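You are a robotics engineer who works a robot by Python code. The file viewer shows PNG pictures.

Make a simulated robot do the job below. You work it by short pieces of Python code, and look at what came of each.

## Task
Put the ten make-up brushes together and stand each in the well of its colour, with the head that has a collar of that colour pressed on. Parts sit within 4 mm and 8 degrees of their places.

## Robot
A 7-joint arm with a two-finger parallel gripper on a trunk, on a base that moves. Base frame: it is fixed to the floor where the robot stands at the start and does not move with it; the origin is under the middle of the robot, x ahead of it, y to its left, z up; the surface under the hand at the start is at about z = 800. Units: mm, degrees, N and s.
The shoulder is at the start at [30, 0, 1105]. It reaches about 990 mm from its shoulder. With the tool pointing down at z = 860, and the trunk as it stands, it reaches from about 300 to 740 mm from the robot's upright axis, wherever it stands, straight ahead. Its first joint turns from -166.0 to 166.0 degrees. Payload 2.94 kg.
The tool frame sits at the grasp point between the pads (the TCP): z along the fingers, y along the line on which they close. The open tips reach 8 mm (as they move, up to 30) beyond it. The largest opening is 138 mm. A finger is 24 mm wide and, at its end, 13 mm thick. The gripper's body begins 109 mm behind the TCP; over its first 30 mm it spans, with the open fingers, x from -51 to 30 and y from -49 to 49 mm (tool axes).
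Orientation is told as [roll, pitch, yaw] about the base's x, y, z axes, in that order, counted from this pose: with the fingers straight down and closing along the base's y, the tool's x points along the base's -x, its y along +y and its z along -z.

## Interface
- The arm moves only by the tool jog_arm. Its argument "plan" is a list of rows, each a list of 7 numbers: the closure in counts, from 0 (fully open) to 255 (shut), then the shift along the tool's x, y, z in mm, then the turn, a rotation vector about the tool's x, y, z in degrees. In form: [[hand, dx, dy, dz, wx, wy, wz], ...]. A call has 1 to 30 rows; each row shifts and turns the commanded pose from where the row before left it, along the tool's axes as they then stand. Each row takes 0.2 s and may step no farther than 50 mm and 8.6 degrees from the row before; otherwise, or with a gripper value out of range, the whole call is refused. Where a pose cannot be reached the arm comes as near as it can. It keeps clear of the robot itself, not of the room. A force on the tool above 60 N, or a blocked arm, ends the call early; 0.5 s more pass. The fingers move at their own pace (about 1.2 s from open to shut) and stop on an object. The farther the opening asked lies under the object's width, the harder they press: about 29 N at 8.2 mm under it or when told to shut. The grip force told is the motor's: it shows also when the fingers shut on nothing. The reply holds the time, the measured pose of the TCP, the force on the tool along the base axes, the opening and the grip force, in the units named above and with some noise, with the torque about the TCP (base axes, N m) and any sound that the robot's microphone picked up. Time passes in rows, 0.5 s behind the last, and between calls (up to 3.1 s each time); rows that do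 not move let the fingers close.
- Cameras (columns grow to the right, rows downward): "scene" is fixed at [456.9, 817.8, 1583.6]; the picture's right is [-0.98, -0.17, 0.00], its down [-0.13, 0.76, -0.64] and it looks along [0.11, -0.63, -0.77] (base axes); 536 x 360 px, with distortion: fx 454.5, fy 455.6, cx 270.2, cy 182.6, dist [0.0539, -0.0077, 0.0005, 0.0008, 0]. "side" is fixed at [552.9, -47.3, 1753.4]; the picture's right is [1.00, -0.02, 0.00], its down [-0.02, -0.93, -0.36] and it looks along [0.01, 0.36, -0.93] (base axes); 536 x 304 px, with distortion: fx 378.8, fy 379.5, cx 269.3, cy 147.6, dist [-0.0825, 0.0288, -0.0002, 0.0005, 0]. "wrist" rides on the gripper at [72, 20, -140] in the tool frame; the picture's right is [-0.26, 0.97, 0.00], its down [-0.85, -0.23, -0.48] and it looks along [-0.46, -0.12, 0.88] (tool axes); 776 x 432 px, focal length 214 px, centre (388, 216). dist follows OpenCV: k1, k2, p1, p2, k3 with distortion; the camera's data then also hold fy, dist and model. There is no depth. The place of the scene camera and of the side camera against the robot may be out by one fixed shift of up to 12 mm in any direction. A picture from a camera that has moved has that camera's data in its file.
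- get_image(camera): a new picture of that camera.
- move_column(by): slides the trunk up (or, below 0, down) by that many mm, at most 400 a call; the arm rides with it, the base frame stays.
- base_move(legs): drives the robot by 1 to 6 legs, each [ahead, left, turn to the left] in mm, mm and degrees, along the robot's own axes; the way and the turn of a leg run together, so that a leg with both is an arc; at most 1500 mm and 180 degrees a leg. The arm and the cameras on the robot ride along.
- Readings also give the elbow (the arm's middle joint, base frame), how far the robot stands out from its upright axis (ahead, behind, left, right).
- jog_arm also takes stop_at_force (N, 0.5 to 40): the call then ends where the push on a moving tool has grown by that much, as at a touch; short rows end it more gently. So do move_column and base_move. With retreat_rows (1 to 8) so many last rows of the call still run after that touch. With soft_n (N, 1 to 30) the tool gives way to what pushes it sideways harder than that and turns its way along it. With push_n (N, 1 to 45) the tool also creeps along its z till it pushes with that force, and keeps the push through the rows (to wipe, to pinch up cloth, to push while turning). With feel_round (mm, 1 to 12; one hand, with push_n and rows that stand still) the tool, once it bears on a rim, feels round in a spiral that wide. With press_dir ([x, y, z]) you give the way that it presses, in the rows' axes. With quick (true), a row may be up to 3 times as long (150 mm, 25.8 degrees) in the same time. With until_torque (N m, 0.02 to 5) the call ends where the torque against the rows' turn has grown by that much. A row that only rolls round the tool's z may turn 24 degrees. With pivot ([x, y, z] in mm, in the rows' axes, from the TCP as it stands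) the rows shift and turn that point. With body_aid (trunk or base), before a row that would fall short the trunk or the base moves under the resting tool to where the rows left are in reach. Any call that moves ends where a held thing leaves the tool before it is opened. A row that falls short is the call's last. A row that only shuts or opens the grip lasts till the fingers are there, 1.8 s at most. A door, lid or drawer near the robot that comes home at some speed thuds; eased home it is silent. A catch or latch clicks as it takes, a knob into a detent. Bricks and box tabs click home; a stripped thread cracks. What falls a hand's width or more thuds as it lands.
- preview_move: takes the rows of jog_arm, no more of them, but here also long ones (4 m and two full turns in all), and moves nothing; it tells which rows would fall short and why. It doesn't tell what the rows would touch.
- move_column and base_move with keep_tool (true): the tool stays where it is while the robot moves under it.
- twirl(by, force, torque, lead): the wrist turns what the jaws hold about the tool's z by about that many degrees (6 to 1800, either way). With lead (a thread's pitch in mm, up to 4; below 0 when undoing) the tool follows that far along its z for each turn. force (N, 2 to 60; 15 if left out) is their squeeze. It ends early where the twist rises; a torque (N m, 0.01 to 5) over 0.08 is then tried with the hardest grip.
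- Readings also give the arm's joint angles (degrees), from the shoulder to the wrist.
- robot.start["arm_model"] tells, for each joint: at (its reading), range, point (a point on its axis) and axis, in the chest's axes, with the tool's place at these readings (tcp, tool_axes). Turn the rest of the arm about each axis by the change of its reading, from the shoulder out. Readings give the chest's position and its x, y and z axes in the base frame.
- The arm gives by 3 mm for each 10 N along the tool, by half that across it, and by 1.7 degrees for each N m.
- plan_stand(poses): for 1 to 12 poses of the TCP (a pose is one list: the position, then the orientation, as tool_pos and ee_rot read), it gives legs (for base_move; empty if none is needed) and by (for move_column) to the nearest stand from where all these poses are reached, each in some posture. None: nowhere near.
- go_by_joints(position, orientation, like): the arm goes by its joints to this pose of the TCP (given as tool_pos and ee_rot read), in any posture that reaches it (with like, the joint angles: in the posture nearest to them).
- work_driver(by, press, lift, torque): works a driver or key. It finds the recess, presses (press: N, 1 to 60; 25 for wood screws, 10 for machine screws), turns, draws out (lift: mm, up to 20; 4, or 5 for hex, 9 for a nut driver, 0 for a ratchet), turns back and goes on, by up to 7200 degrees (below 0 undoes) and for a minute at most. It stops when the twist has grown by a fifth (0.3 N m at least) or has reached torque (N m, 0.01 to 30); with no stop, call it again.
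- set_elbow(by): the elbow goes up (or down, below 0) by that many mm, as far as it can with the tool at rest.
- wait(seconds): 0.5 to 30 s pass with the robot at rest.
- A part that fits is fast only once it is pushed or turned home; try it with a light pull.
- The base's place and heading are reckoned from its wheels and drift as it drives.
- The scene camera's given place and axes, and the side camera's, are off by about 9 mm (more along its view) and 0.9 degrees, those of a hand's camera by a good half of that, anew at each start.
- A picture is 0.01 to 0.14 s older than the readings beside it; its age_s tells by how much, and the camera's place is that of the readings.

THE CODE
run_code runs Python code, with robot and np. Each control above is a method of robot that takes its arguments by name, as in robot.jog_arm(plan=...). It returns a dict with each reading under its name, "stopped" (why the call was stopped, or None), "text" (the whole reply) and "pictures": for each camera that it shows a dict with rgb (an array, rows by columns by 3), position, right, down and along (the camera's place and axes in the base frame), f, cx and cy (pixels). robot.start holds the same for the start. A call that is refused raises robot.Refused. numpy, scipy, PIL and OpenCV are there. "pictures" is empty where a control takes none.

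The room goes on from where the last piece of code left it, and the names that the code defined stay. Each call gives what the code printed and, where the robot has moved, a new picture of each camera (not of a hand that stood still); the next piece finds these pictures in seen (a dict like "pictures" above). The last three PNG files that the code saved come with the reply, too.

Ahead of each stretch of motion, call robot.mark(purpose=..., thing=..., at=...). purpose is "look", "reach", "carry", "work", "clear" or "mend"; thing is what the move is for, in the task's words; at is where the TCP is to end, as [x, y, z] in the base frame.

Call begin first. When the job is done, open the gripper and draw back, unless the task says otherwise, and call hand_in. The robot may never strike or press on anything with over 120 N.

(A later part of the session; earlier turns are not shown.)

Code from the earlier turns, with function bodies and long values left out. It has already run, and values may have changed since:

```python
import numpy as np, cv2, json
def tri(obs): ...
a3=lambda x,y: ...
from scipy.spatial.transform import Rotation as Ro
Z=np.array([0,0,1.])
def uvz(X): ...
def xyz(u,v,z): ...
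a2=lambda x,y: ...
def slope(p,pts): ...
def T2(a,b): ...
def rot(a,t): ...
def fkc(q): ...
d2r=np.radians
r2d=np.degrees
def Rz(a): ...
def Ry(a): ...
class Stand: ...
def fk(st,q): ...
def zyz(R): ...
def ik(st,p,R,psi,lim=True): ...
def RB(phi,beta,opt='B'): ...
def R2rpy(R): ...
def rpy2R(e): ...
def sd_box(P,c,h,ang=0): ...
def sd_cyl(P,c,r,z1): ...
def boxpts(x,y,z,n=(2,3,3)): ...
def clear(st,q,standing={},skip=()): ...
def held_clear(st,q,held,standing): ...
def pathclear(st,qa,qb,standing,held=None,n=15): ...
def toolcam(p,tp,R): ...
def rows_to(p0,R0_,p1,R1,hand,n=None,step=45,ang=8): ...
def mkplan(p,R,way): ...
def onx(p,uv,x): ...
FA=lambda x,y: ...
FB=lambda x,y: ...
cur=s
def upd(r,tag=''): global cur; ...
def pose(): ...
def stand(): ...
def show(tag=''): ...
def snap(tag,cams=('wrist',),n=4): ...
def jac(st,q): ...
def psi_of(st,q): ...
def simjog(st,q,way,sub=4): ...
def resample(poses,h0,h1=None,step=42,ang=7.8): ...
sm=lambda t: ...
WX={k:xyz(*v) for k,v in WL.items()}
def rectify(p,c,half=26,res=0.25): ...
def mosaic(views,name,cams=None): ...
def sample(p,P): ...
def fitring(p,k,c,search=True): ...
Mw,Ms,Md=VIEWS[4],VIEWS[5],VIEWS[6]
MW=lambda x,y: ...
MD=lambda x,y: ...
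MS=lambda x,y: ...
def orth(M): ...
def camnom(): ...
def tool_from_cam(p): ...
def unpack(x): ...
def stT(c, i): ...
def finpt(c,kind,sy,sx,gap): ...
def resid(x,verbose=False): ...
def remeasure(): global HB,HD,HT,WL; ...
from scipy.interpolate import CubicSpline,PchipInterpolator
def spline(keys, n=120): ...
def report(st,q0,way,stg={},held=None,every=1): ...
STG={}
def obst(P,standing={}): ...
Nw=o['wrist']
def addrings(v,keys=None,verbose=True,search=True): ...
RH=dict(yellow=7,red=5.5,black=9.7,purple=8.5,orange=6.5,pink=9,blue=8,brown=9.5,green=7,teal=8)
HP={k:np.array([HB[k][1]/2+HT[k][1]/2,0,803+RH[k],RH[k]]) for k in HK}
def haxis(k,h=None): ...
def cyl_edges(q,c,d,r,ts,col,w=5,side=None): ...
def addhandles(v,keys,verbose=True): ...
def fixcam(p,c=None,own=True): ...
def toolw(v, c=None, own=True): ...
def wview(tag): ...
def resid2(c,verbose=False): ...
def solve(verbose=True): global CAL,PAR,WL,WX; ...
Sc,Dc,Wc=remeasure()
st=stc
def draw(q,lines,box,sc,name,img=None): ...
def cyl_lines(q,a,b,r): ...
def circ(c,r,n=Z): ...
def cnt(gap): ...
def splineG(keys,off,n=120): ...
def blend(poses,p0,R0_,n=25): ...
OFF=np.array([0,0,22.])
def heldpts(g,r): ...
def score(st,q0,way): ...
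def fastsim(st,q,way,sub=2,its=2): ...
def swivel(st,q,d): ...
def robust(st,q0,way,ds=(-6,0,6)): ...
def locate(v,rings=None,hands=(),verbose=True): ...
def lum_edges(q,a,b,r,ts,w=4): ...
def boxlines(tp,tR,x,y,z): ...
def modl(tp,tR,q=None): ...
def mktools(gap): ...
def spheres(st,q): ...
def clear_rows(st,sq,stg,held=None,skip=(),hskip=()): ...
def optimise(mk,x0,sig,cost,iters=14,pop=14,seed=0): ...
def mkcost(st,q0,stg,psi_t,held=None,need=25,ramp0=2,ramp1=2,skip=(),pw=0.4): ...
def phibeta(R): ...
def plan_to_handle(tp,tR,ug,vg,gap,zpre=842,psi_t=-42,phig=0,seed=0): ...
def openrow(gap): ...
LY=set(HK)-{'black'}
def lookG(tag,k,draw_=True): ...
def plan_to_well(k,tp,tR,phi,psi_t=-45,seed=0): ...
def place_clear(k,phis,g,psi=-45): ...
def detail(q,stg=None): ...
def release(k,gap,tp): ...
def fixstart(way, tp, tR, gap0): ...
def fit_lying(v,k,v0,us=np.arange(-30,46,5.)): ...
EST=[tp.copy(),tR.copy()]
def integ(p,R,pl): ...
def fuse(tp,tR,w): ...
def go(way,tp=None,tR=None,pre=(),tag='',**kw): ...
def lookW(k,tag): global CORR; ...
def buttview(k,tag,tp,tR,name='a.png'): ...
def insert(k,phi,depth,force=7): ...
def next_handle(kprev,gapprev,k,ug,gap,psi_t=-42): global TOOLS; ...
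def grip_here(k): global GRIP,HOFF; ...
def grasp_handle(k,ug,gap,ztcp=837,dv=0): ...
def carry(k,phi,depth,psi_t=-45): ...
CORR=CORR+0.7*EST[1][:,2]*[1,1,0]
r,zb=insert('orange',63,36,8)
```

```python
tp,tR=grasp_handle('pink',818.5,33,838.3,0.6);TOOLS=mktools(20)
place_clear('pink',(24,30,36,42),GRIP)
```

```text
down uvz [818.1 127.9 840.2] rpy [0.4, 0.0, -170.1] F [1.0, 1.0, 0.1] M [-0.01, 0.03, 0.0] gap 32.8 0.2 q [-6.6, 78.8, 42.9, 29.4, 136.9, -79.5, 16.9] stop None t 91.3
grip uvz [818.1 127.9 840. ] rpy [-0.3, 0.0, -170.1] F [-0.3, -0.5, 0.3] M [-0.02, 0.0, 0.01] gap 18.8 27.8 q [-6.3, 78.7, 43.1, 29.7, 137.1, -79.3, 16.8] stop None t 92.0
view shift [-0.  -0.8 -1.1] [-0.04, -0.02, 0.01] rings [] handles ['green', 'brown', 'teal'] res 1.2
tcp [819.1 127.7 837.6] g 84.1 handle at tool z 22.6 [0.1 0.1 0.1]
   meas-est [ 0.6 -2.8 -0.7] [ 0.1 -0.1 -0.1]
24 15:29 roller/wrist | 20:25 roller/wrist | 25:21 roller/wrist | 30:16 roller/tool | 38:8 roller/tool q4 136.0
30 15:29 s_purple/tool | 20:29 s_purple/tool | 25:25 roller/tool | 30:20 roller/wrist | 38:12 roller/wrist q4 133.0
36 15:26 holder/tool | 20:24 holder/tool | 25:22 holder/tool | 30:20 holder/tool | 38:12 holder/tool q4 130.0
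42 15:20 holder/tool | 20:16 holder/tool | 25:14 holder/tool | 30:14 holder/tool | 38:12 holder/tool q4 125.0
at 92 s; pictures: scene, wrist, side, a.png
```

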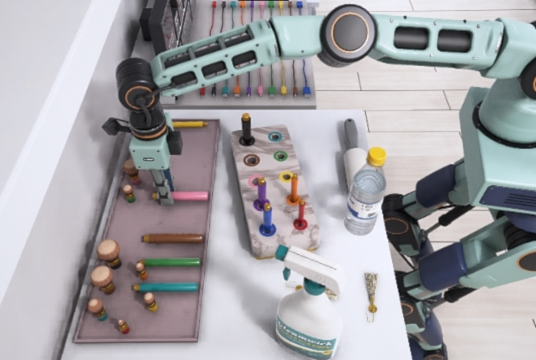

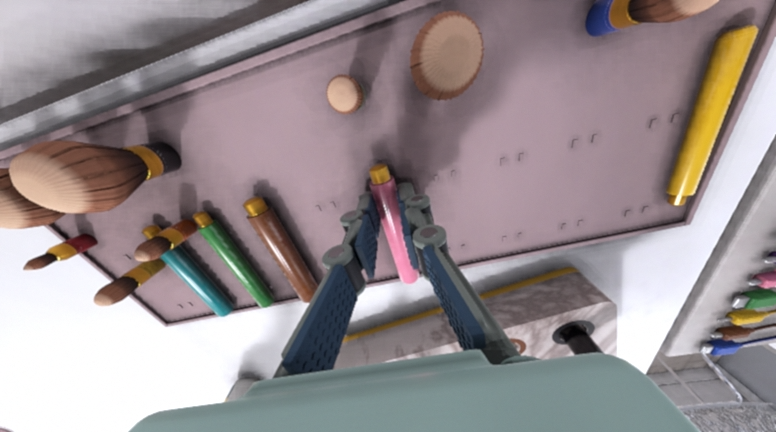

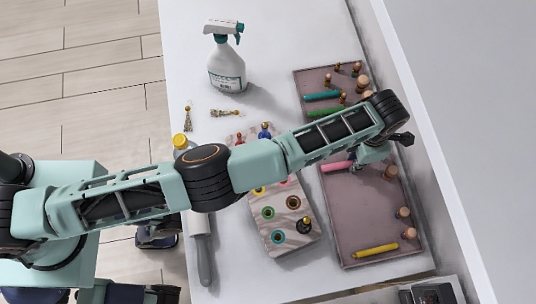

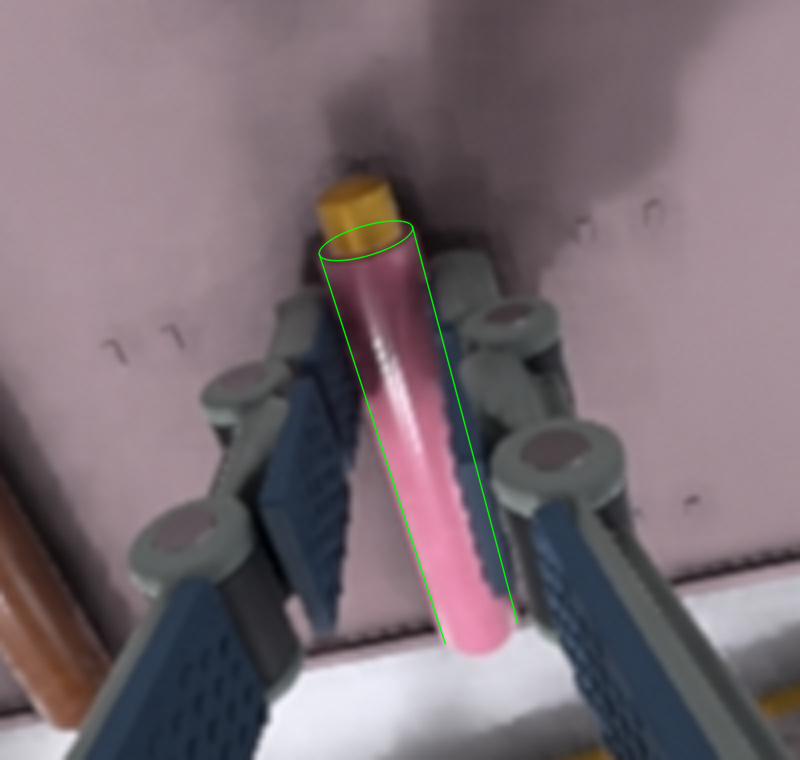

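```python
EST[0]+=xyz(0.8,0.7,0.8)
way=carry('pink',34,35)
```

```text
cost 52.0 [  0.7  -9.6   8.2  18.    0.2 -12.2 -12.   39.3  -3. ]
0 [815.8 129.5 873.8] w [ 803.  129. 1145.] [ -3.  72.  44.  40. 137. -76.  20.] psi -41 dq 10.0 37 tray/tool (32.3, 'tray') err 0.0
2 [793.6 123.5 920.1] w [ 727.  116. 1184.] [  8.  56.  46.  71. 134. -56.  26.] psi -37 dq 13.0 44 cab/fore (62.7, 'holder') err 0.0
4 [770.2 115.5 943.1] w [ 657.   88. 1189.] [ 18.  46.  48.  91. 129. -37.  26.] psi -33 dq 9.0 65 cab/wrist (55.6, 'holder') err 0.0
6 [744.7 108.  957.4] w [ 594.   50. 1176.] [ 27.  40.  50. 106. 124. -17.  25.] psi -29 dq 10.0 107 cab/wrist (48.7, 'holder') err 0.0
8 [717.6 100.2 967.4] w [ 545.    2. 1154.] [ 39.  39.  53. 116. 118.  -1.  19.] psi -30 dq 8.0 93 s_purple/tool (43.7, 'holder') err 0.0
10 [687.7  93.1 972.9] w [ 505.  -46. 1118.] [ 51.  44.  58. 123. 110.  13.  12.] psi -36 dq 7.0 78 s_black/tool (40.4, 'holder') err 0.0
12 [654.7  90.6 969.3] w [ 456.  -71. 1059.] [ 55.  49.  52. 130. 113.  32.  -3.] psi -37 dq 10.0 60 s_purple/tool (33.9, 'holder') err 0.0
14 [623.9  94.5 951.7] w [407. -66. 981.] [ 56.  62.  45. 135. 114.  49. -20.] psi -42 dq 9.0 38 s_purple/tool (17.6, 'holder') err 0.0
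15 [609.8  98.  940.5] w [384. -54. 940.] [ 56.  70.  42. 136. 113.  57. -29.] psi -46 dq 8.0 30 s_purple/tool (8.3, 'holder') err 0.0
[(10, -44, 59, 135, 108), (9, -46, 57, 137, 109), (9, -48, 55, 139, 111)] [ 37.  47.  44.  50.  65.  83. 107. 101.  93.  86.  78.  71.  60.  49.  38.  30.] [32. 54. 63. 59. 56. 52. 49. 46. 44. 42. 40. 38. 34. 26. 18.  8.]
Hpink uvz [607.6  98.3 943.5] rpy [28.3, 89.9, -107.8] F [-0.4, 0.5, -0.1] M [0.0, 0.02, 0.02] gap 18.8 27.6 q [55.6, 68.3, 41.4, 136.8, 113.6, 58.2, -28.7] stop None t 95.6
rings ['brown', 'pink', 'yellow'] shift [-0.3  0.2 -0.5]
butt model [627.4 112.  858.8] well [628.5 110.7 844.3] axis [  0.2   0.3 100. ]
wrist dir [-0.7  0.8 -0. ] [4.6, 4.7, 4.7, 4.7, 4.8, 4.3, 4.7, 4.5, 0.4] [-0.0, 0.0, -0.1, 0.1, 0.1, 0.2, 0.1, 0.5, 0.6, 1.2, 1.3]
scene dir [ 1.  0. -0.] [1.1, 1.0, 1.0, 1.0, 1.0, 1.0, 1.1, 1.1] [-0.9, -0.7, -0.5, -0.5, -0.7, -1.7, -2.2]
in-hand correction [0.1 0.1 0. ]
   meas-est [-1.1  1.7  2.6] [-0.2  0.1 -0.3]
at 96 s; pictures: scene, wrist, side, a.png, b.png
```

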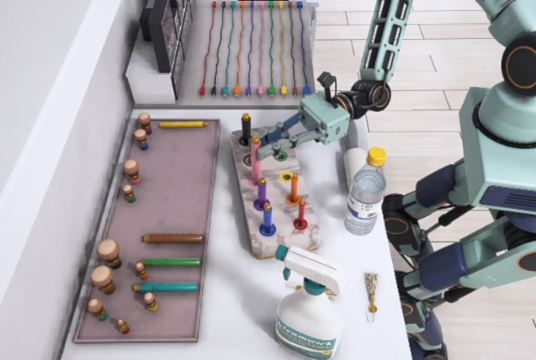

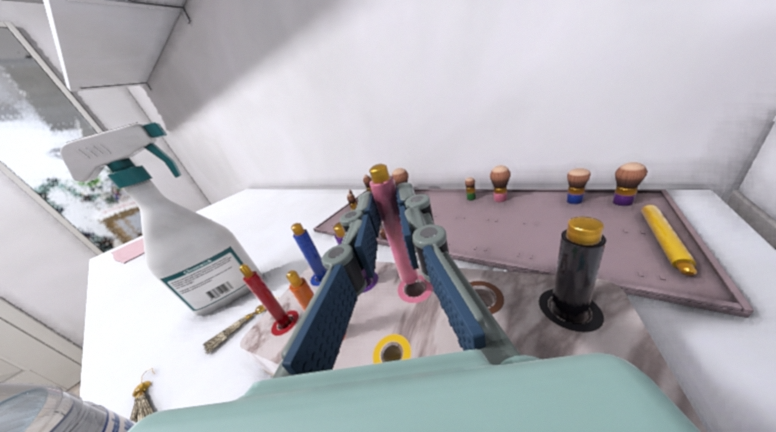

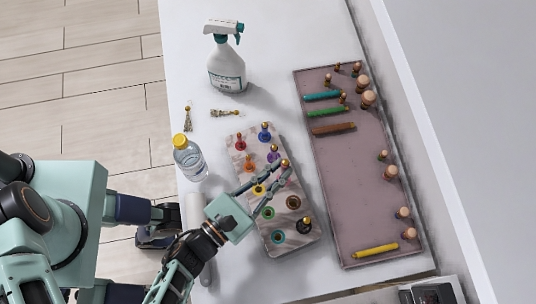

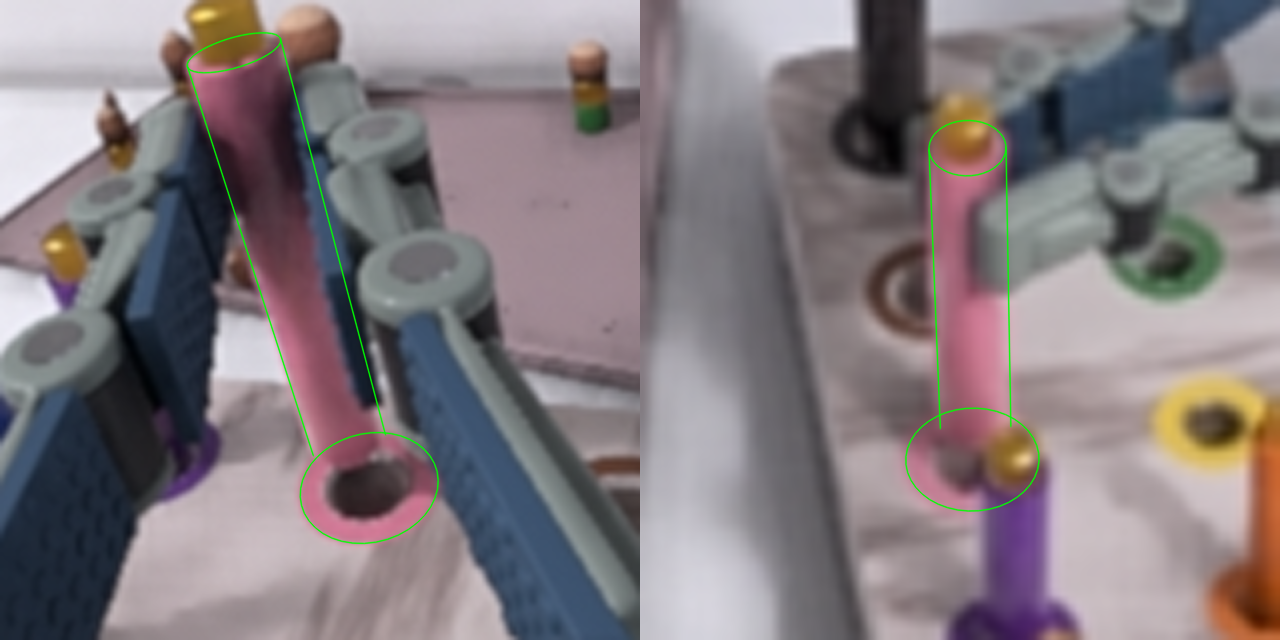

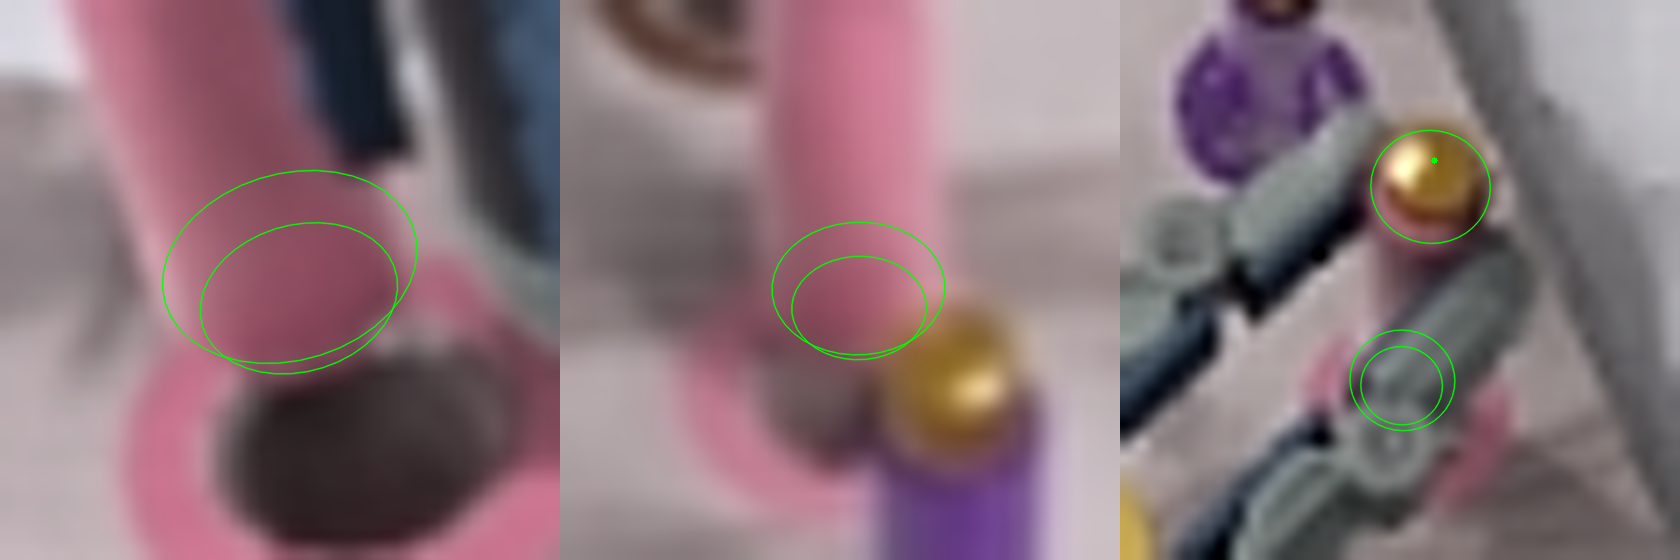

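```python
EST[0]+=xyz(-0.3,0.5,0.8)
r,zb=insert('pink',34,35,8)
if not r['stopped'] and zb<815 and np.linalg.norm(r['wrist_force'])<5:
    release('pink',31,EST[0])
HP['yellow']=fit_lying(wview('G3d'),'yellow',-98,np.arange(-15,60,5.));print(fit_lying(wview('Gpurple'),'yellow',-98,np.arange(-15,60,5.)))
q0=np.array(cur['joint angles']);print(q0)
for psi in (0,-15,-30,-45): print(psi,[q.round() for q in ik(st,xyz(785,-98,864),RB(0,0,'A'),psi) if q[1]>0])
```

```text
ins uvz [609.2  97.3 892. ] rpy [6.9, 89.7, -129.1] F [-0.6, -0.5, 0.4] M [0.01, 0.01, -0.01] gap 18.8 28.1 q [53.1, 75.7, 36.3, 131.4, 109.3, 59.7, -30.2] stop None t 98.0
butt [627.6 110.1 807.9] well [628.5 110.7 844.3]
   meas-est [-0.4 -0.3 -1.3] [-0.2  0.3  0. ]
open uvz [609.2  97.3 892.1] rpy [102.7, 89.6, -33.3] F [-0.4, -0.4, 0.5] M [0.01, -0.03, 0.0] gap 30.4 0.1 q [53.1, 76.0, 36.2, 131.2, 109.0, 60.0, -30.5] stop None t 98.6
[]
yellow 15 v -98.6 slope deg 2.22
yellow 15 v -100.0 slope deg 1.68
[-100.     0.   813.1    7. ]
[ 53.1  76.   36.2 131.2 109.   60.  -30.5]
0 [array([  3.,  66.,   0.,  44.,  -0.,  70., -12.])]
-15 [array([  9.,  67.,  16.,  44., -16.,  71.,  -7.])]
-30 [array([ 14.,  69.,  32.,  44., -31.,  74.,  -1.])]
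-45 [array([ 18.,  72.,  48.,  44., -46.,  77.,   3.])]
at 99 s; pictures: scene, wrist, side, a.png, b.png
```

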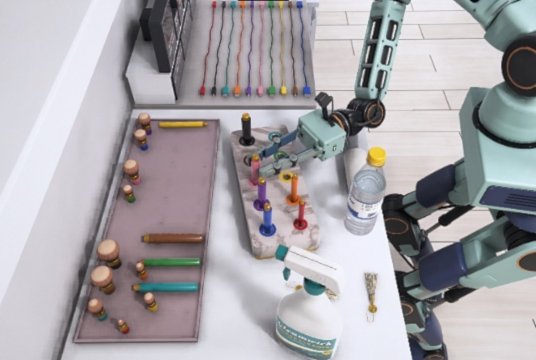

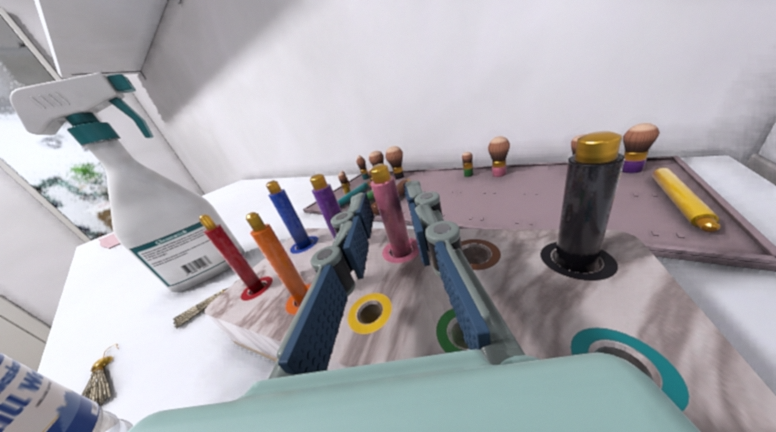

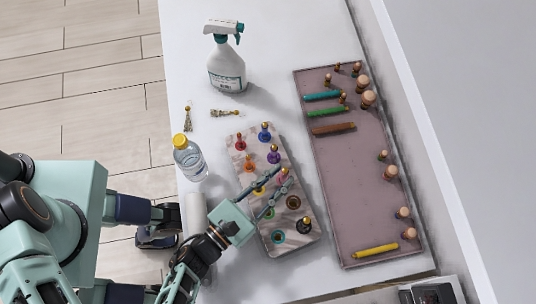

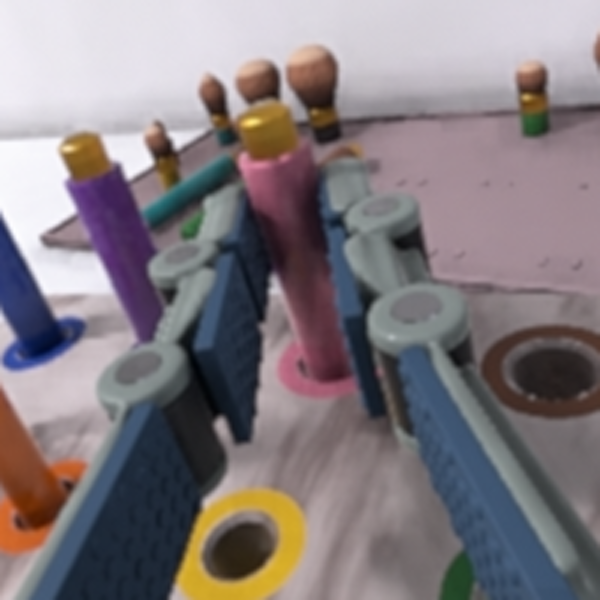

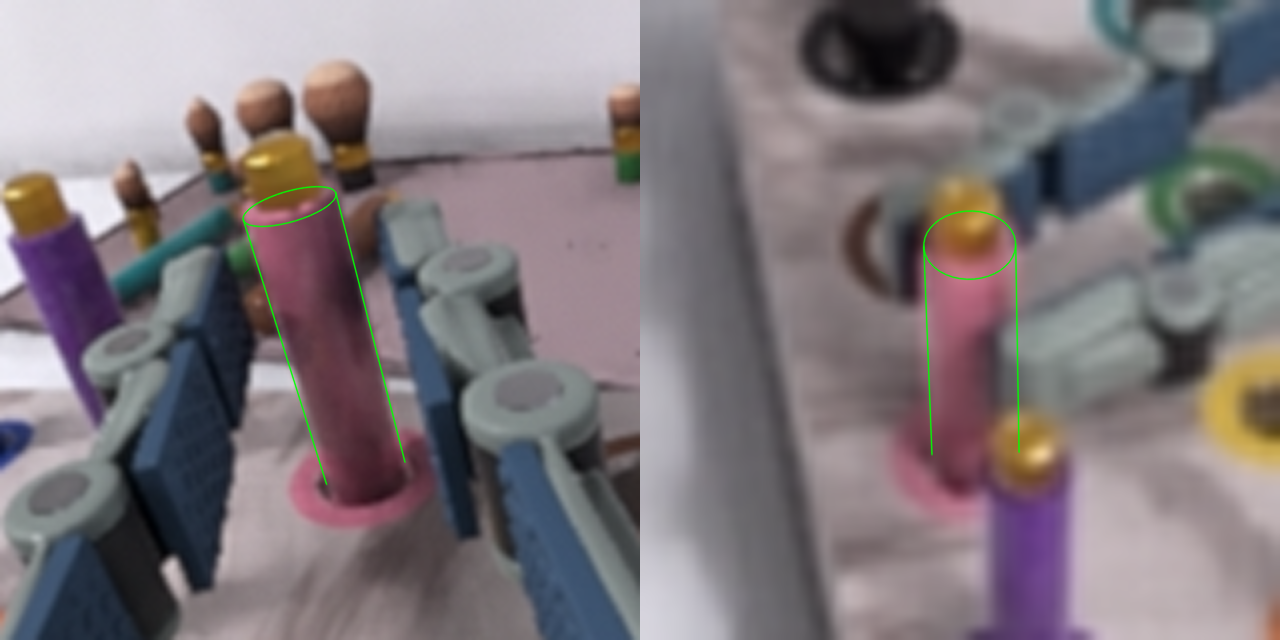

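```python
from scipy.spatial.transform import Slerp
def free_path(p0,R0_,p1,R1,x,off,up0=30,dn1=26,n=70,long=False):
    # grip point goes up, over two via points and down; the hand turns in between
    g0=p0+R0_@off;g1=p1+R1@off;a=g0+Z*up0;b=g1+Z*dn1
    pts=np.array([g0,a,a+(b-a)*0.3+xyz(*x[0:3]),a+(b-a)*0.7+xyz(*x[3:6]),b,g1]);s_=np.array([0,0.02,0.33+x[9],0.7+x[10],0.99,1])
    rv=Ro.from_matrix(R1@R0_.T).as_rotvec();an=np.linalg.norm(rv)
    if long: rv=-rv/an*(2*np.pi-an)
    d=np.r_[0,np.cumsum(np.maximum(np.linalg.norm(np.diff(pts,axis=0),axis=1)/42,np.abs(np.diff(s_))*r2d(np.linalg.norm(rv))/7.8)+1e-3)]
    y=PchipInterpolator(d,np.c_[pts,s_])(np.linspace(0,d[-1],n));out=[]
    for r_ in y:
        R=Ro.from_rotvec(d2r(x[6:9])*np.sin(np.pi*r_[3])).as_matrix()@Ro.from_rotvec(rv*r_[3]).as_matrix()@R0_;out.append((r_[:3]-R@off,R))
    return out
TOOLS=mktools(26);p0,R0_=EST;Rg=RB(2,0,'A');pg=xyz(785,-99,864);print(Ro.from_matrix(Rg@R0_.T).as_rotvec(degrees=True))
top=np.r_[p0[:2],946.]
def mk(x): return resample(free_path(top,R0_,pg,Rg,x,OFF,up0=4),cnt(21),step=40,ang=8.3)
qtop=fastsim(st,q0,rows_to(p0,R0_,top,R0_,0,2))[-1]
b_=optimise(mk,[0,0,30,0,0,50,0,0,0,0,0],[15,15,10,15,15,15,8,8,8,.04,.04],mkcost(st,qtop,STG,-25,ramp0=2,pw=0.1),iters=14);print(b_)
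way=[(p,R,cnt(31)) for p,R,_ in rows_to(p0,R0_,top,R0_,0,2)]+[(p,R,cnt(31) if i<2 else h) for i,(p,R,h) in enumerate(mk(b_[1]))]
sq=report(st,q0,way,STG,None,2);print(len(way),clear_rows(st,sq,STG)[0].round())
```

```text
[-100.1  -53.2  109.3]
(np.float64(62.39203826616935), array([ -9.5,  16.7,  46.4, -10.5,  17.9,  52.6,  14.2,   2.2, -23.1,   0. ,   0. ]))
0 [609.4  97.8 919.3] w [384. -54. 920.] [ 54.  72.  39. 134. 111.  59. -29.] psi -45 dq 4.0 5 s_pink/tool  err 0.0
2 [614.2  91.9 959.2] w [399. -74. 965.] [ 56.  63.  42. 135. 109.  55. -26.] psi -41 dq 5.0 21 s_pink/tool  err 0.0
4 [640.9  59.7 973.3] w [ 448. -130. 1005.] [ 55.  54.  41. 125.  92.  50. -14.] psi -34 dq 9.0 30 s_pink/tool  err 0.0
6 [662.8  33.6 976. ] w [ 500. -173. 1045.] [ 50.  49.  37. 113.  75.  50.  -2.] psi -28 dq 9.0 43 s_black/tool  err 0.0
8 [681.8  11.8 973.8] w [ 554. -202. 1084.] [ 43.  47.  31. 101.  58.  54.   7.] psi -23 dq 8.0 27 s_black/tool  err 0.0
10 [699.7  -7.7 969.5] w [ 609. -215. 1121.] [36. 48. 26. 88. 44. 60. 12.] psi -19 dq 7.0 28 s_black/tool  err 0.0
12 [716.8 -25.5 964.2] w [ 661. -213. 1153.] [29. 50. 22. 75. 32. 67. 13.] psi -17 dq 7.0 34 s_black/tool  err 0.0
14 [734.2 -43.4 957.5] w [ 707. -199. 1179.] [22. 54. 18. 62. 21. 74. 11.] psi -15 dq 7.0 54 s_black/tool  err 0.0
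16 [753.1 -64.  947.2] w [ 747. -178. 1194.] [16. 59. 15. 49. 11. 80.  6.] psi -13 dq 6.0 35 cab/fore  err 0.0
18 [770.9 -84.  931. ] w [ 775. -150. 1195.] [11. 64. 12. 38.  3. 83. -1.] psi -11 dq 4.0 32 cab/fore  err 0.0
20 [784.4 -99.1 900.1] w [ 787. -115. 1172.] [  7.  66.   9.  38.  -5.  77. -10.] psi -8 dq 4.0 50 cab/fore  err 0.0
21 [785. -99. 864.] w [ 785.  -99. 1136.] [  5.  66.   8.  44.  -7.  71. -12.] psi -7 dq 7.0 28 tray/tool  err 0.0
22 [ 5. 11. 21. 24. 30. 42. 43. 33. 27. 25. 28. 33. 34. 41. 54. 41. 35. 31. 32. 38. 50. 28.]
at 99 s; pictures: none, as the robot has not moved
```

```python
robot.mark(purpose='reach',thing='yellow brush handle',at=[float(a) for a in xyz(785,-99,837)])
r=go(way,tag='Gyellow');o=snap('Gyellow',('wrist',));v=o['wrist'];tp,tR=locate(v,False,['brown','green','teal'])
print('grip pt',uvz(tp+tR@OFF),Ro.from_matrix(Rg.T@tR).as_rotvec(degrees=True));fuse(tp,tR,0.5)
HP['yellow']=fit_lying(v,'yellow',-99,np.arange(-20,70,5.));q=fixcam(v);c,d,r_=haxis('yellow')
draw(q,cyl_lines(q,c-d*23.5,c+d*82,r_)+[circ(c-d*23.5,r_,d),[xyz(727.4,-124.5,808.1),xyz(900,-124.5,808.1)]],(290,100,490,320),5,'a.png');
```

```text
Gyellow uvz [781.2 -98.4 864.3] rpy [0.0, -0.4, 12.1] F [-0.3, -0.3, 0.1] M [0.0, -0.01, -0.02] gap 21.5 0.1 q [5.6, 64.8, 7.6, 46.6, -7.3, 68.7, -11.5] stop None t 103.5
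view shift [0. 0. 0.] [0.0, 0.0, 0.0] rings [] handles [] res None
grip pt [780.8 -97.7 842.5] [-0.1 -0.2 -0. ]
   meas-est [-4.3  1.3  0.5] [ 0.1 -0.2  0. ]
few 3
at 103 s; pictures: scene, wrist, side, a.png
```

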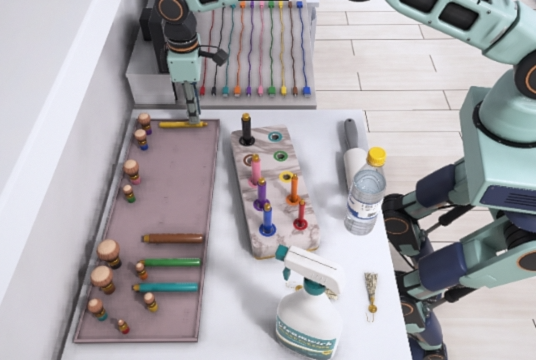

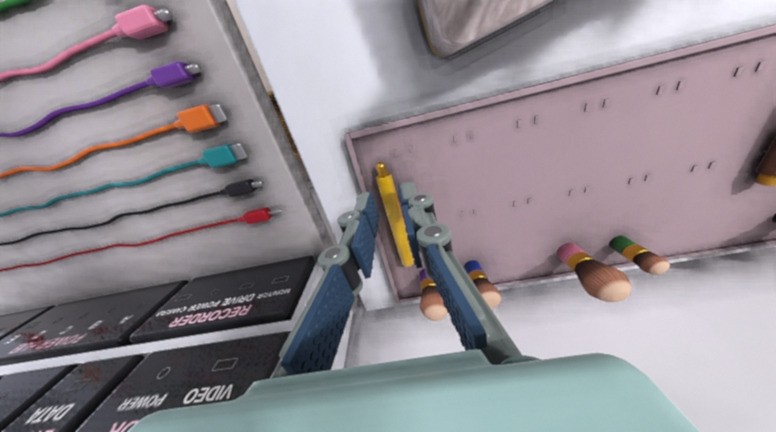

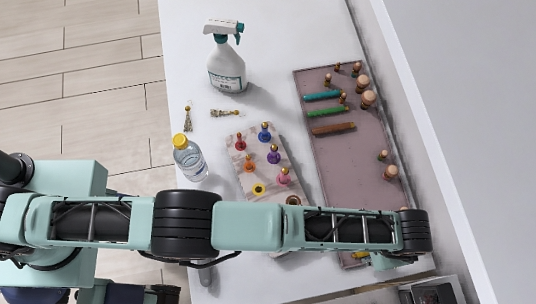

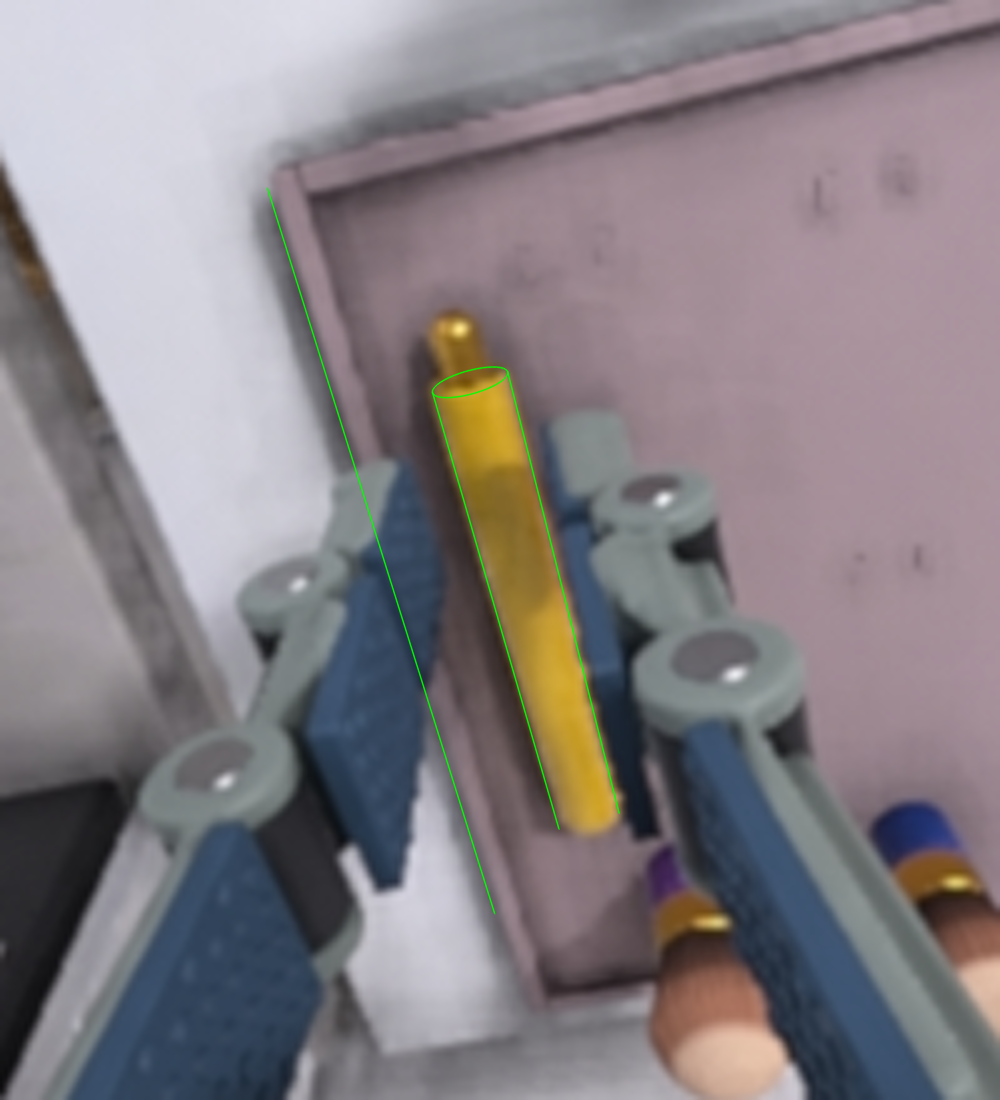

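```python
Rg=RB(0.8,0,'A');z0=EST[0][2]
r=go([(xyz(785,-98.6,z0-(z0-837.3)*a),Rg,cnt(19.5)) for a in(0.4,0.75,0.92,1)],tag='down',stop_at_force=4)
r=upd(robot.jog_arm(plan=[openrow(4)]),'grip');show('grip');LY.discard('yellow')
o=snap('Cyellow',('wrist',));v=o['wrist'];tp,tR=toolw(v);tp=(tp+pose()[0])/2;print(uvz(tp));fuse(tp,tR,0.6)
GRIP=871.5-uvz(tp)[0];HOFF=np.array([0,0,tp[2]-813.6]);print(GRIP,HOFF)
tp,tR=toolw(v);q=fixcam(v);a=tp+tR@(HOFF+[-GRIP,0,0]);b=tp+tR@(HOFF+[105-GRIP,0,0]);draw(q,cyl_lines(q,a,b,7)+[circ(b,7,tR[:,0])],(290,120,490,310),4,'a.png')
TOOLS=mktools(15);place_clear('yellow',(40,46,52,58,64),GRIP)
```

```text
down uvz [784.5 -98.7 838.7] rpy [-0.1, -0.3, 10.9] F [-0.6, 0.1, 3.0] M [-0.04, 0.07, -0.05] gap 19.2 0.0 q [5.3, 67.6, 7.2, 45.2, -7.3, 67.3, -10.6] stop None t 105.1
grip uvz [783.9 -98.2 838.2] rpy [-0.1, -0.2, 10.9] F [-0.1, 0.1, 1.9] M [0.01, 0.05, 0.02] gap 14.1 23.6 q [5.3, 67.7, 7.2, 45.2, -7.3, 67.3, -10.6] stop None t 106.4
[784.1 -98.2 837.3]
   meas-est [-0.9  0.4 -0. ] [-0.1 -0.   0.2]
87.37487785148778 [ 0.   0.  23.7]
40 15:22 roller/tool | 20:18 roller/tool | 25:15 roller/tool | 30:13 roller/tool | 38:12 roller/tool q4 135.0
46 15:33 roller/tool | 20:31 roller/tool | 25:26 roller/tool | 30:21 roller/tool | 38:14 roller/tool q4 130.0
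52 15:37 s_orange/tool | 20:36 roller/tool | 25:32 roller/tool | 30:27 roller/tool | 38:20 roller/tool q4 126.0
58 15:38 s_pink/tool | 20:38 s_pink/tool | 25:35 holder/tool | 30:31 holder/tool | 38:26 holder/tool q4 121.0
64 15:36 s_pink/tool | 20:34 holder/tool | 25:29 holder/tool | 30:25 holder/tool | 38:17 holder/tool q4 115.0
at 106 s; pictures: scene, wrist, side, a.png
```

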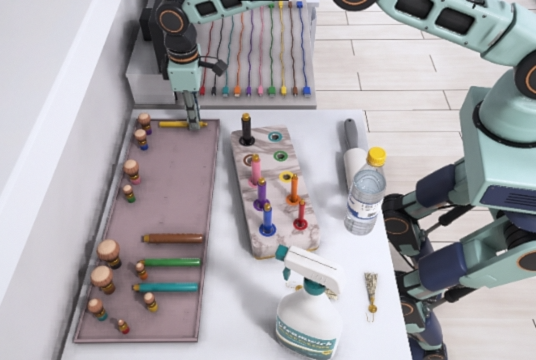

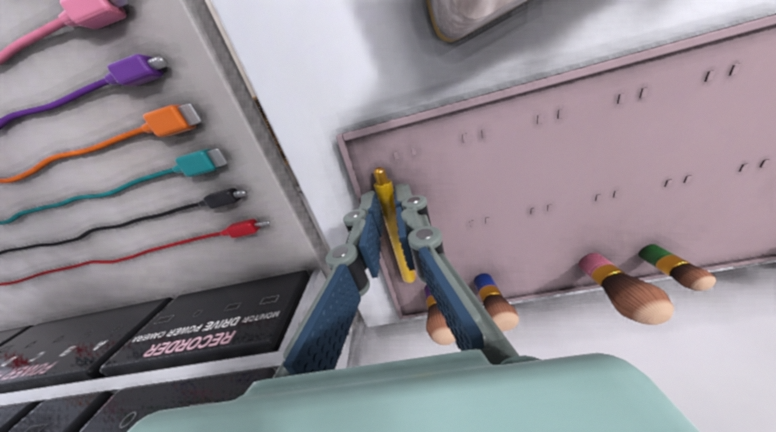

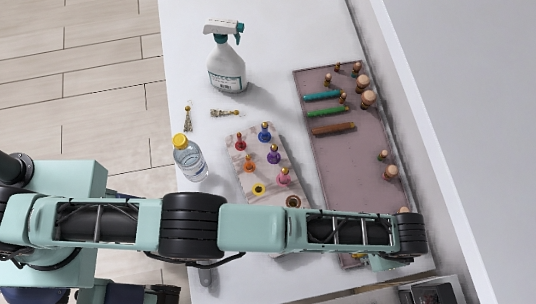

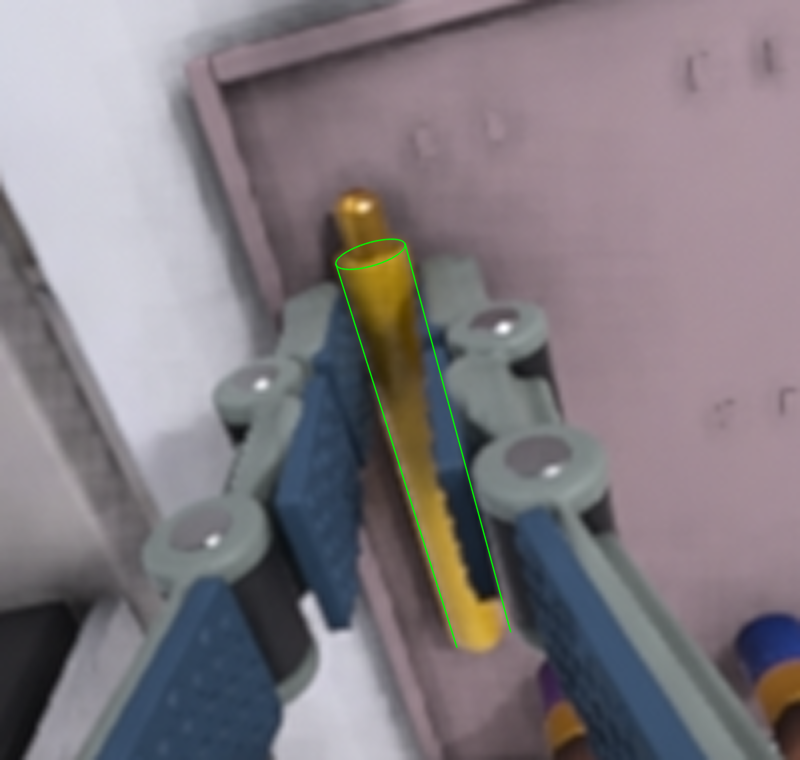

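```python
k='yellow';phi=52;p0,R0_=EST;q0=np.array(cur['joint angles']);Rw=RB(phi,90);pw_=WX[k]+Z*(GRIP+12)-Rw@HOFF
held=np.array([(x,0,HOFF[2],RH[k]) for x in np.linspace(-GRIP+RH[k],112-GRIP,10)]);print(Ro.from_matrix(Rw@R0_.T).as_rotvec(degrees=True))
def mk(x): return resample(free_path(p0,R0_,pw_,Rw,x,HOFF,up0=36,dn1=10),cnt(4),step=38,ang=7.5)
b_=optimise(mk,[0,0,55,0,0,60,0,0,0,0,0],[15,15,12,15,15,15,10,10,10,.05,.05],mkcost(st,q0,STG,-40,held,need=22,ramp0=1,ramp1=1,pw=0.15),iters=18);print(b_)
way=mk(b_[1]);sq=report(st,q0,way,STG,held,2);d,dh=clear_rows(st,sq,STG,held);print(len(way),d.round(),dh.round())
```

```text
[ 86.3  63.7 -96.8]
(np.float64(65.45787634230457), array([  5.8,   6. ,  58.4,  -9.8,  13.6,  53.7,  18. , -12.9,   4.9,  -0. ,   0. ]))
0 [784.4 -99.6 875.1] w [ 784. -115. 1147.] [  7.  66.   9.  42.  -5.  73. -11.] psi -8 dq 6.0 38 tray/tool (20.6, 'h_purple') err 0.0
2 [769.6 -88.6 919.7] w [ 767. -166. 1180.] [ 13.  64.  14.  41.   3.  80. -10.] psi -13 dq 4.0 28 monitor/tool (45.8, 'h_purple') err 0.0
4 [747.2 -69.6 942.4] w [ 741. -206. 1178.] [20. 62. 19. 47. 12. 82. -8.] psi -17 dq 4.0 40 monitor/tool (64.8, 's_black') err 0.0
6 [723.7 -50.2 956.2] w [ 716. -237. 1153.] [26. 61. 23. 53. 20. 84. -6.] psi -21 dq 4.0 51 s_black/tool (38.5, 's_black') err 0.0
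8 [699.5 -32.  965.7] w [ 689. -258. 1116.] [31. 62. 27. 60. 28. 85. -3.] psi -23 dq 4.0 22 s_black/tool (33.6, 's_black') err 0.0
10 [672.6 -12.4 973.2] w [ 656. -264. 1074.] [36. 62. 29. 69. 36. 85. -0.] psi -26 dq 5.0 22 s_black/tool (35.5, 's_black') err 0.0
12 [644.8   7.8 977.6] w [ 615. -257. 1034.] [41. 62. 30. 80. 43. 83.  3.] psi -27 dq 6.0 31 s_black/tool (28.3, 's_black') err 0.0
14 [618.   27.4 978. ] w [ 564. -238. 1000.] [45. 61. 31. 92. 50. 80.  5.] psi -27 dq 6.0 53 s_black/tool (31.6, 's_black') err 0.0
16 [590.1  48.2 974.6] w [ 503. -209.  976.] [ 49.  59.  31. 106.  59.  75.   6.] psi -27 dq 7.0 51 s_pink/tool (31.4, 's_pink') err 0.0
18 [563.1  68.6 967.1] w [ 436. -172.  962.] [ 53.  58.  31. 120.  69.  68.   4.] psi -28 dq 7.0 47 s_pink/tool (31.6, 's_pink') err 0.0
20 [549.3  78.9 943.7] w [ 382. -135.  944.] [ 56.  60.  31. 130.  81.  63.  -2.] psi -30 dq 6.0 38 s_orange/tool (8.3, 'holder') err 0.0
21 [38. 33. 28. 35. 40. 45. 51. 34. 22. 22. 23. 26. 31. 41. 53. 51. 51. 50. 47. 45. 38.] [21. 31. 46. 60. 65. 50. 38. 33. 34. 36. 35. 32. 28. 27. 32. 42. 31. 27. 32. 26.  8.]
at 106 s; pictures: none, as the robot has not moved
```

```python
for n,ob in dict(bl=[(fixcam(Mw),a2(1133,340)),(fixcam(Nw),a2(1142,190)),(Sc,a3(508,217))],tl=[(fixcam(Mw),a2(1218,112)),(Sc,a3(478,72))],shelf=[(fixcam(Mw),a2(1135,346)),(fixcam(Nw),a2(1135,195)),(Sc,a3(515,222))]).items():
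    X,e=tri(ob);print(n,uvz(X),e)
```

```text
bl [ 847.  -190.9  895.9] [array([0., 0.]), array([ 0. , -0.9]), array([0.3, 0.1])]
tl [ 845.3 -181.9 1034.1] [array([-2.4,  2.6]), array([-0.2, -1.1])]
shelf [ 844.8 -191.7  891.5] [array([-1. ,  0.4]), array([1.4, 1.8]), array([-0.8, -0.3])]
at 106 s; pictures: none, as the robot has not moved
```

```python
_ob2=obst
def obst(P,standing={}):
    o=_ob2(P,standing);o['monitor']=sd_box(P,(920,-478,850),(82,300,195));return o
d,dh=clear_rows(st,sq,STG,held);print(d.round(),dh.round())
if d.min()>18:
    robot.mark(purpose='carry',thing='yellow brush handle',at=[float(a) for a in way[-1][0]-Z*48])
    r=go(way,tag='Hyellow');tp,tR=lookW(k,'Hyellow');buttview(k,'Hyellow',tp,tR,'b.png')
```

```text
[32. 34. 35. 40. 50. 62. 51. 34. 22. 22. 23. 26. 31. 41. 53. 51. 51. 50. 47. 45. 38.] [21. 31. 46. 60. 65. 50. 38. 33. 34. 36. 35. 32. 28. 27. 32. 42. 31. 27. 32. 26.  8.]
Hyellow uvz [552.8  77.4 941.7] rpy [-131.0, 89.9, 110.7] F [0.1, -0.3, 0.0] M [0.01, 0.02, 0.0] gap 14.1 24.2 q [56.9, 61.1, 31.8, 129.9, 80.2, 61.8, -1.4] stop None t 111.1
rings ['brown', 'yellow'] shift [-0.5  1.8 -0.3]
butt model [567.2  97.4 854.2] well [563.9  97.6 844.3] axis [ -0.1  -0.3 100. ]
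wrist dir [-0.9  0.5  0. ] [1.8, 0.8, 1.3] [-0.6, -0.5, -0.6, -0.4, -0.3, 0.1, -0.1, -0.8]
scene dir [ 1.  -0.1  0. ] [0.5, 0.7, 0.8, 0.8, 0.9, 0.9, 1.0, 0.9] [-0.6, -0.6, -0.5, -0.5, -0.5, -0.4, -0.3, -0.4]
in-hand correction [0.1 0.1 0. ]
   meas-est [ 3.1 -0.3 -2.2] [ 0.2 -0.  -0.3]
at 111 s; pictures: scene, wrist, side, a.png, b.png
```

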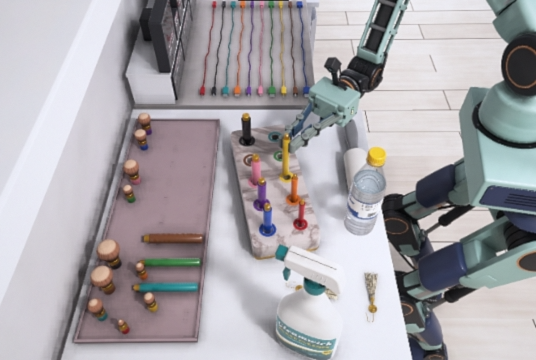

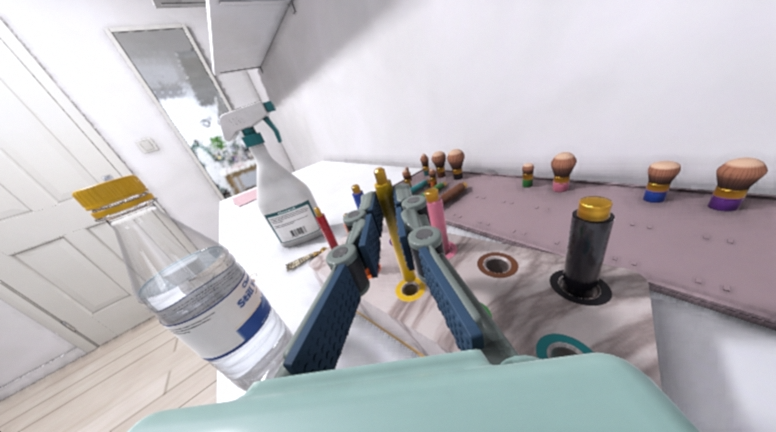

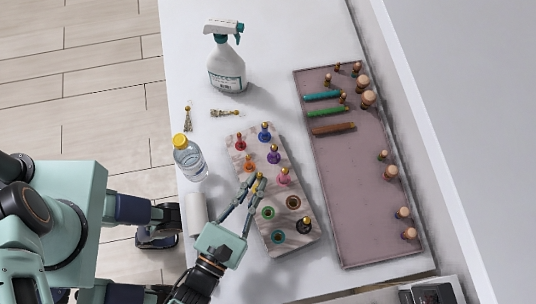

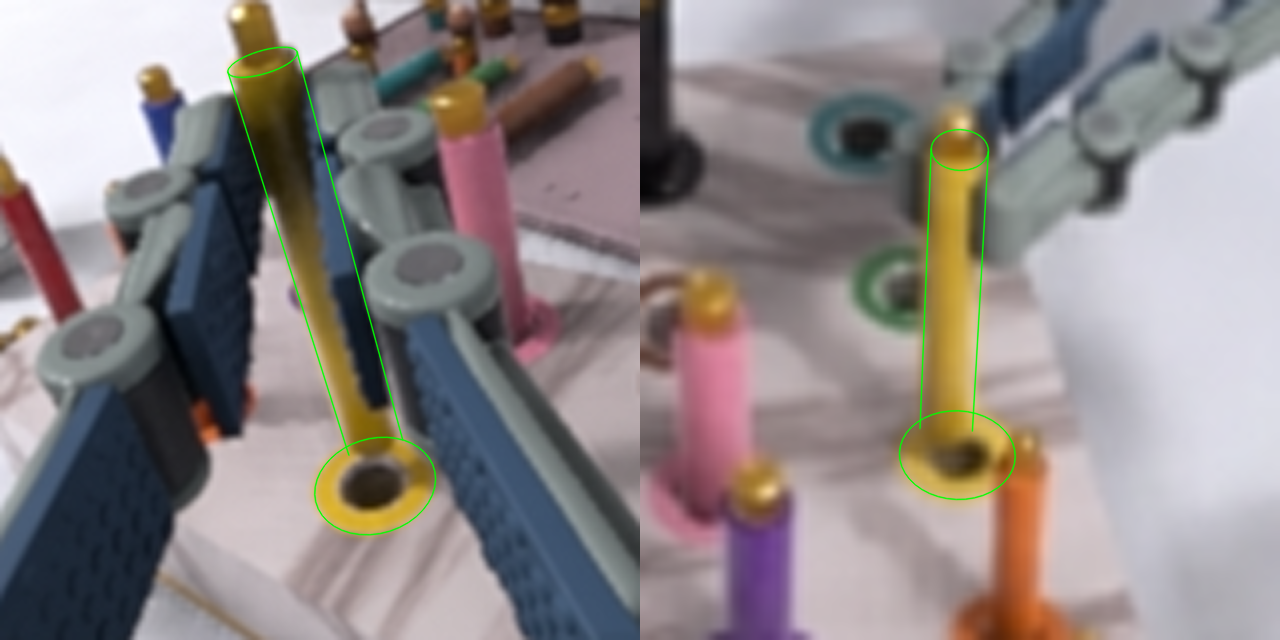

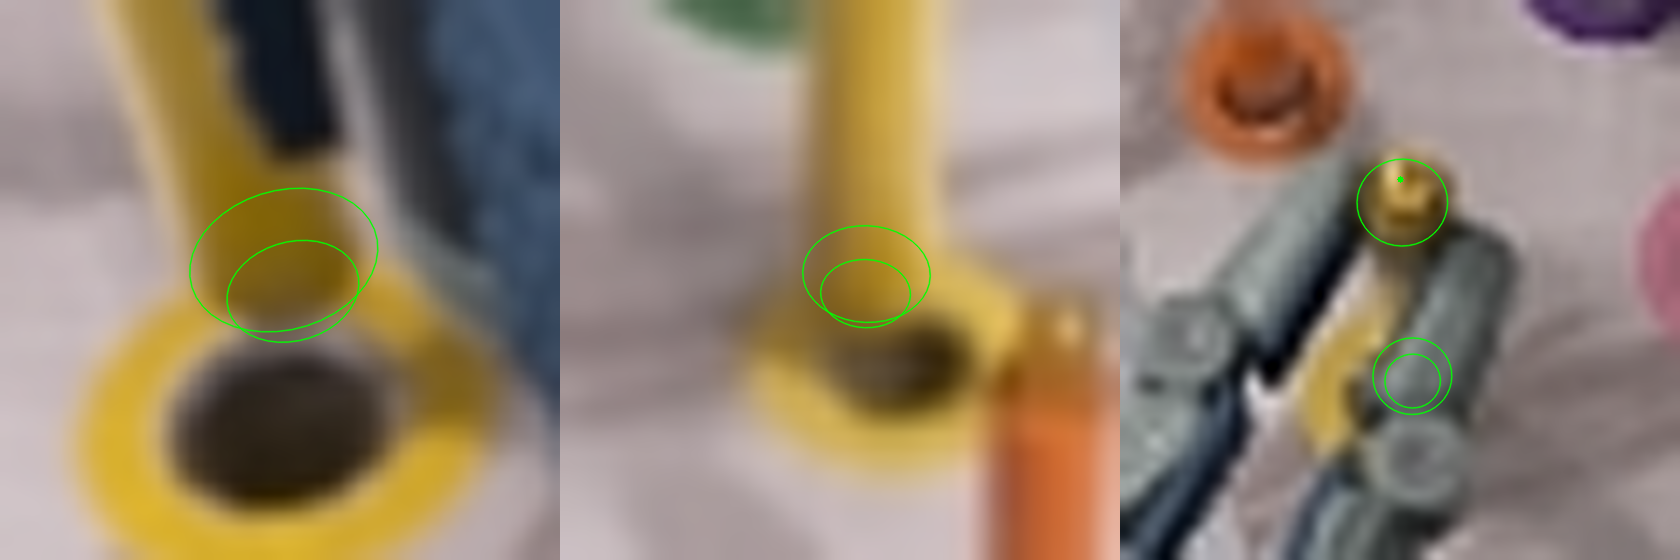

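```python
EST[0]+=xyz(1.4,-0.1,-0.8);CORR=CORR+0.6*EST[1][:,2]*[1,1,0]
r,zb=insert('yellow',52,36,8)
if not r['stopped'] and zb<815 and np.linalg.norm(r['wrist_force'])<5: release('yellow',26,EST[0])
```

```text
ins uvz [548.1  76.6 895. ] rpy [-179.5, 89.9, 62.3] F [0.6, 0.2, -0.5] M [0.02, -0.02, -0.03] gap 14.1 23.3 q [55.5, 68.6, 28.4, 125.8, 77.9, 61.8, -5.0] stop None t 113.4
butt [563.5  96.4 807.5] well [563.9  97.6 844.3]
   meas-est [-0.2 -0.7 -0.9] [ 0.1 -0.2 -0.1]
open uvz [548.1  76.5 895. ] rpy [-177.0, 89.9, 65.0] F [-0.3, -0.4, -0.2] M [0.03, 0.04, 0.01] gap 26.0 0.0 q [55.5, 68.6, 28.4, 125.9, 77.9, 61.8, -5.0] stop None t 114.0
[]
at 114 s; pictures: scene, wrist, side, a.png, b.png
```

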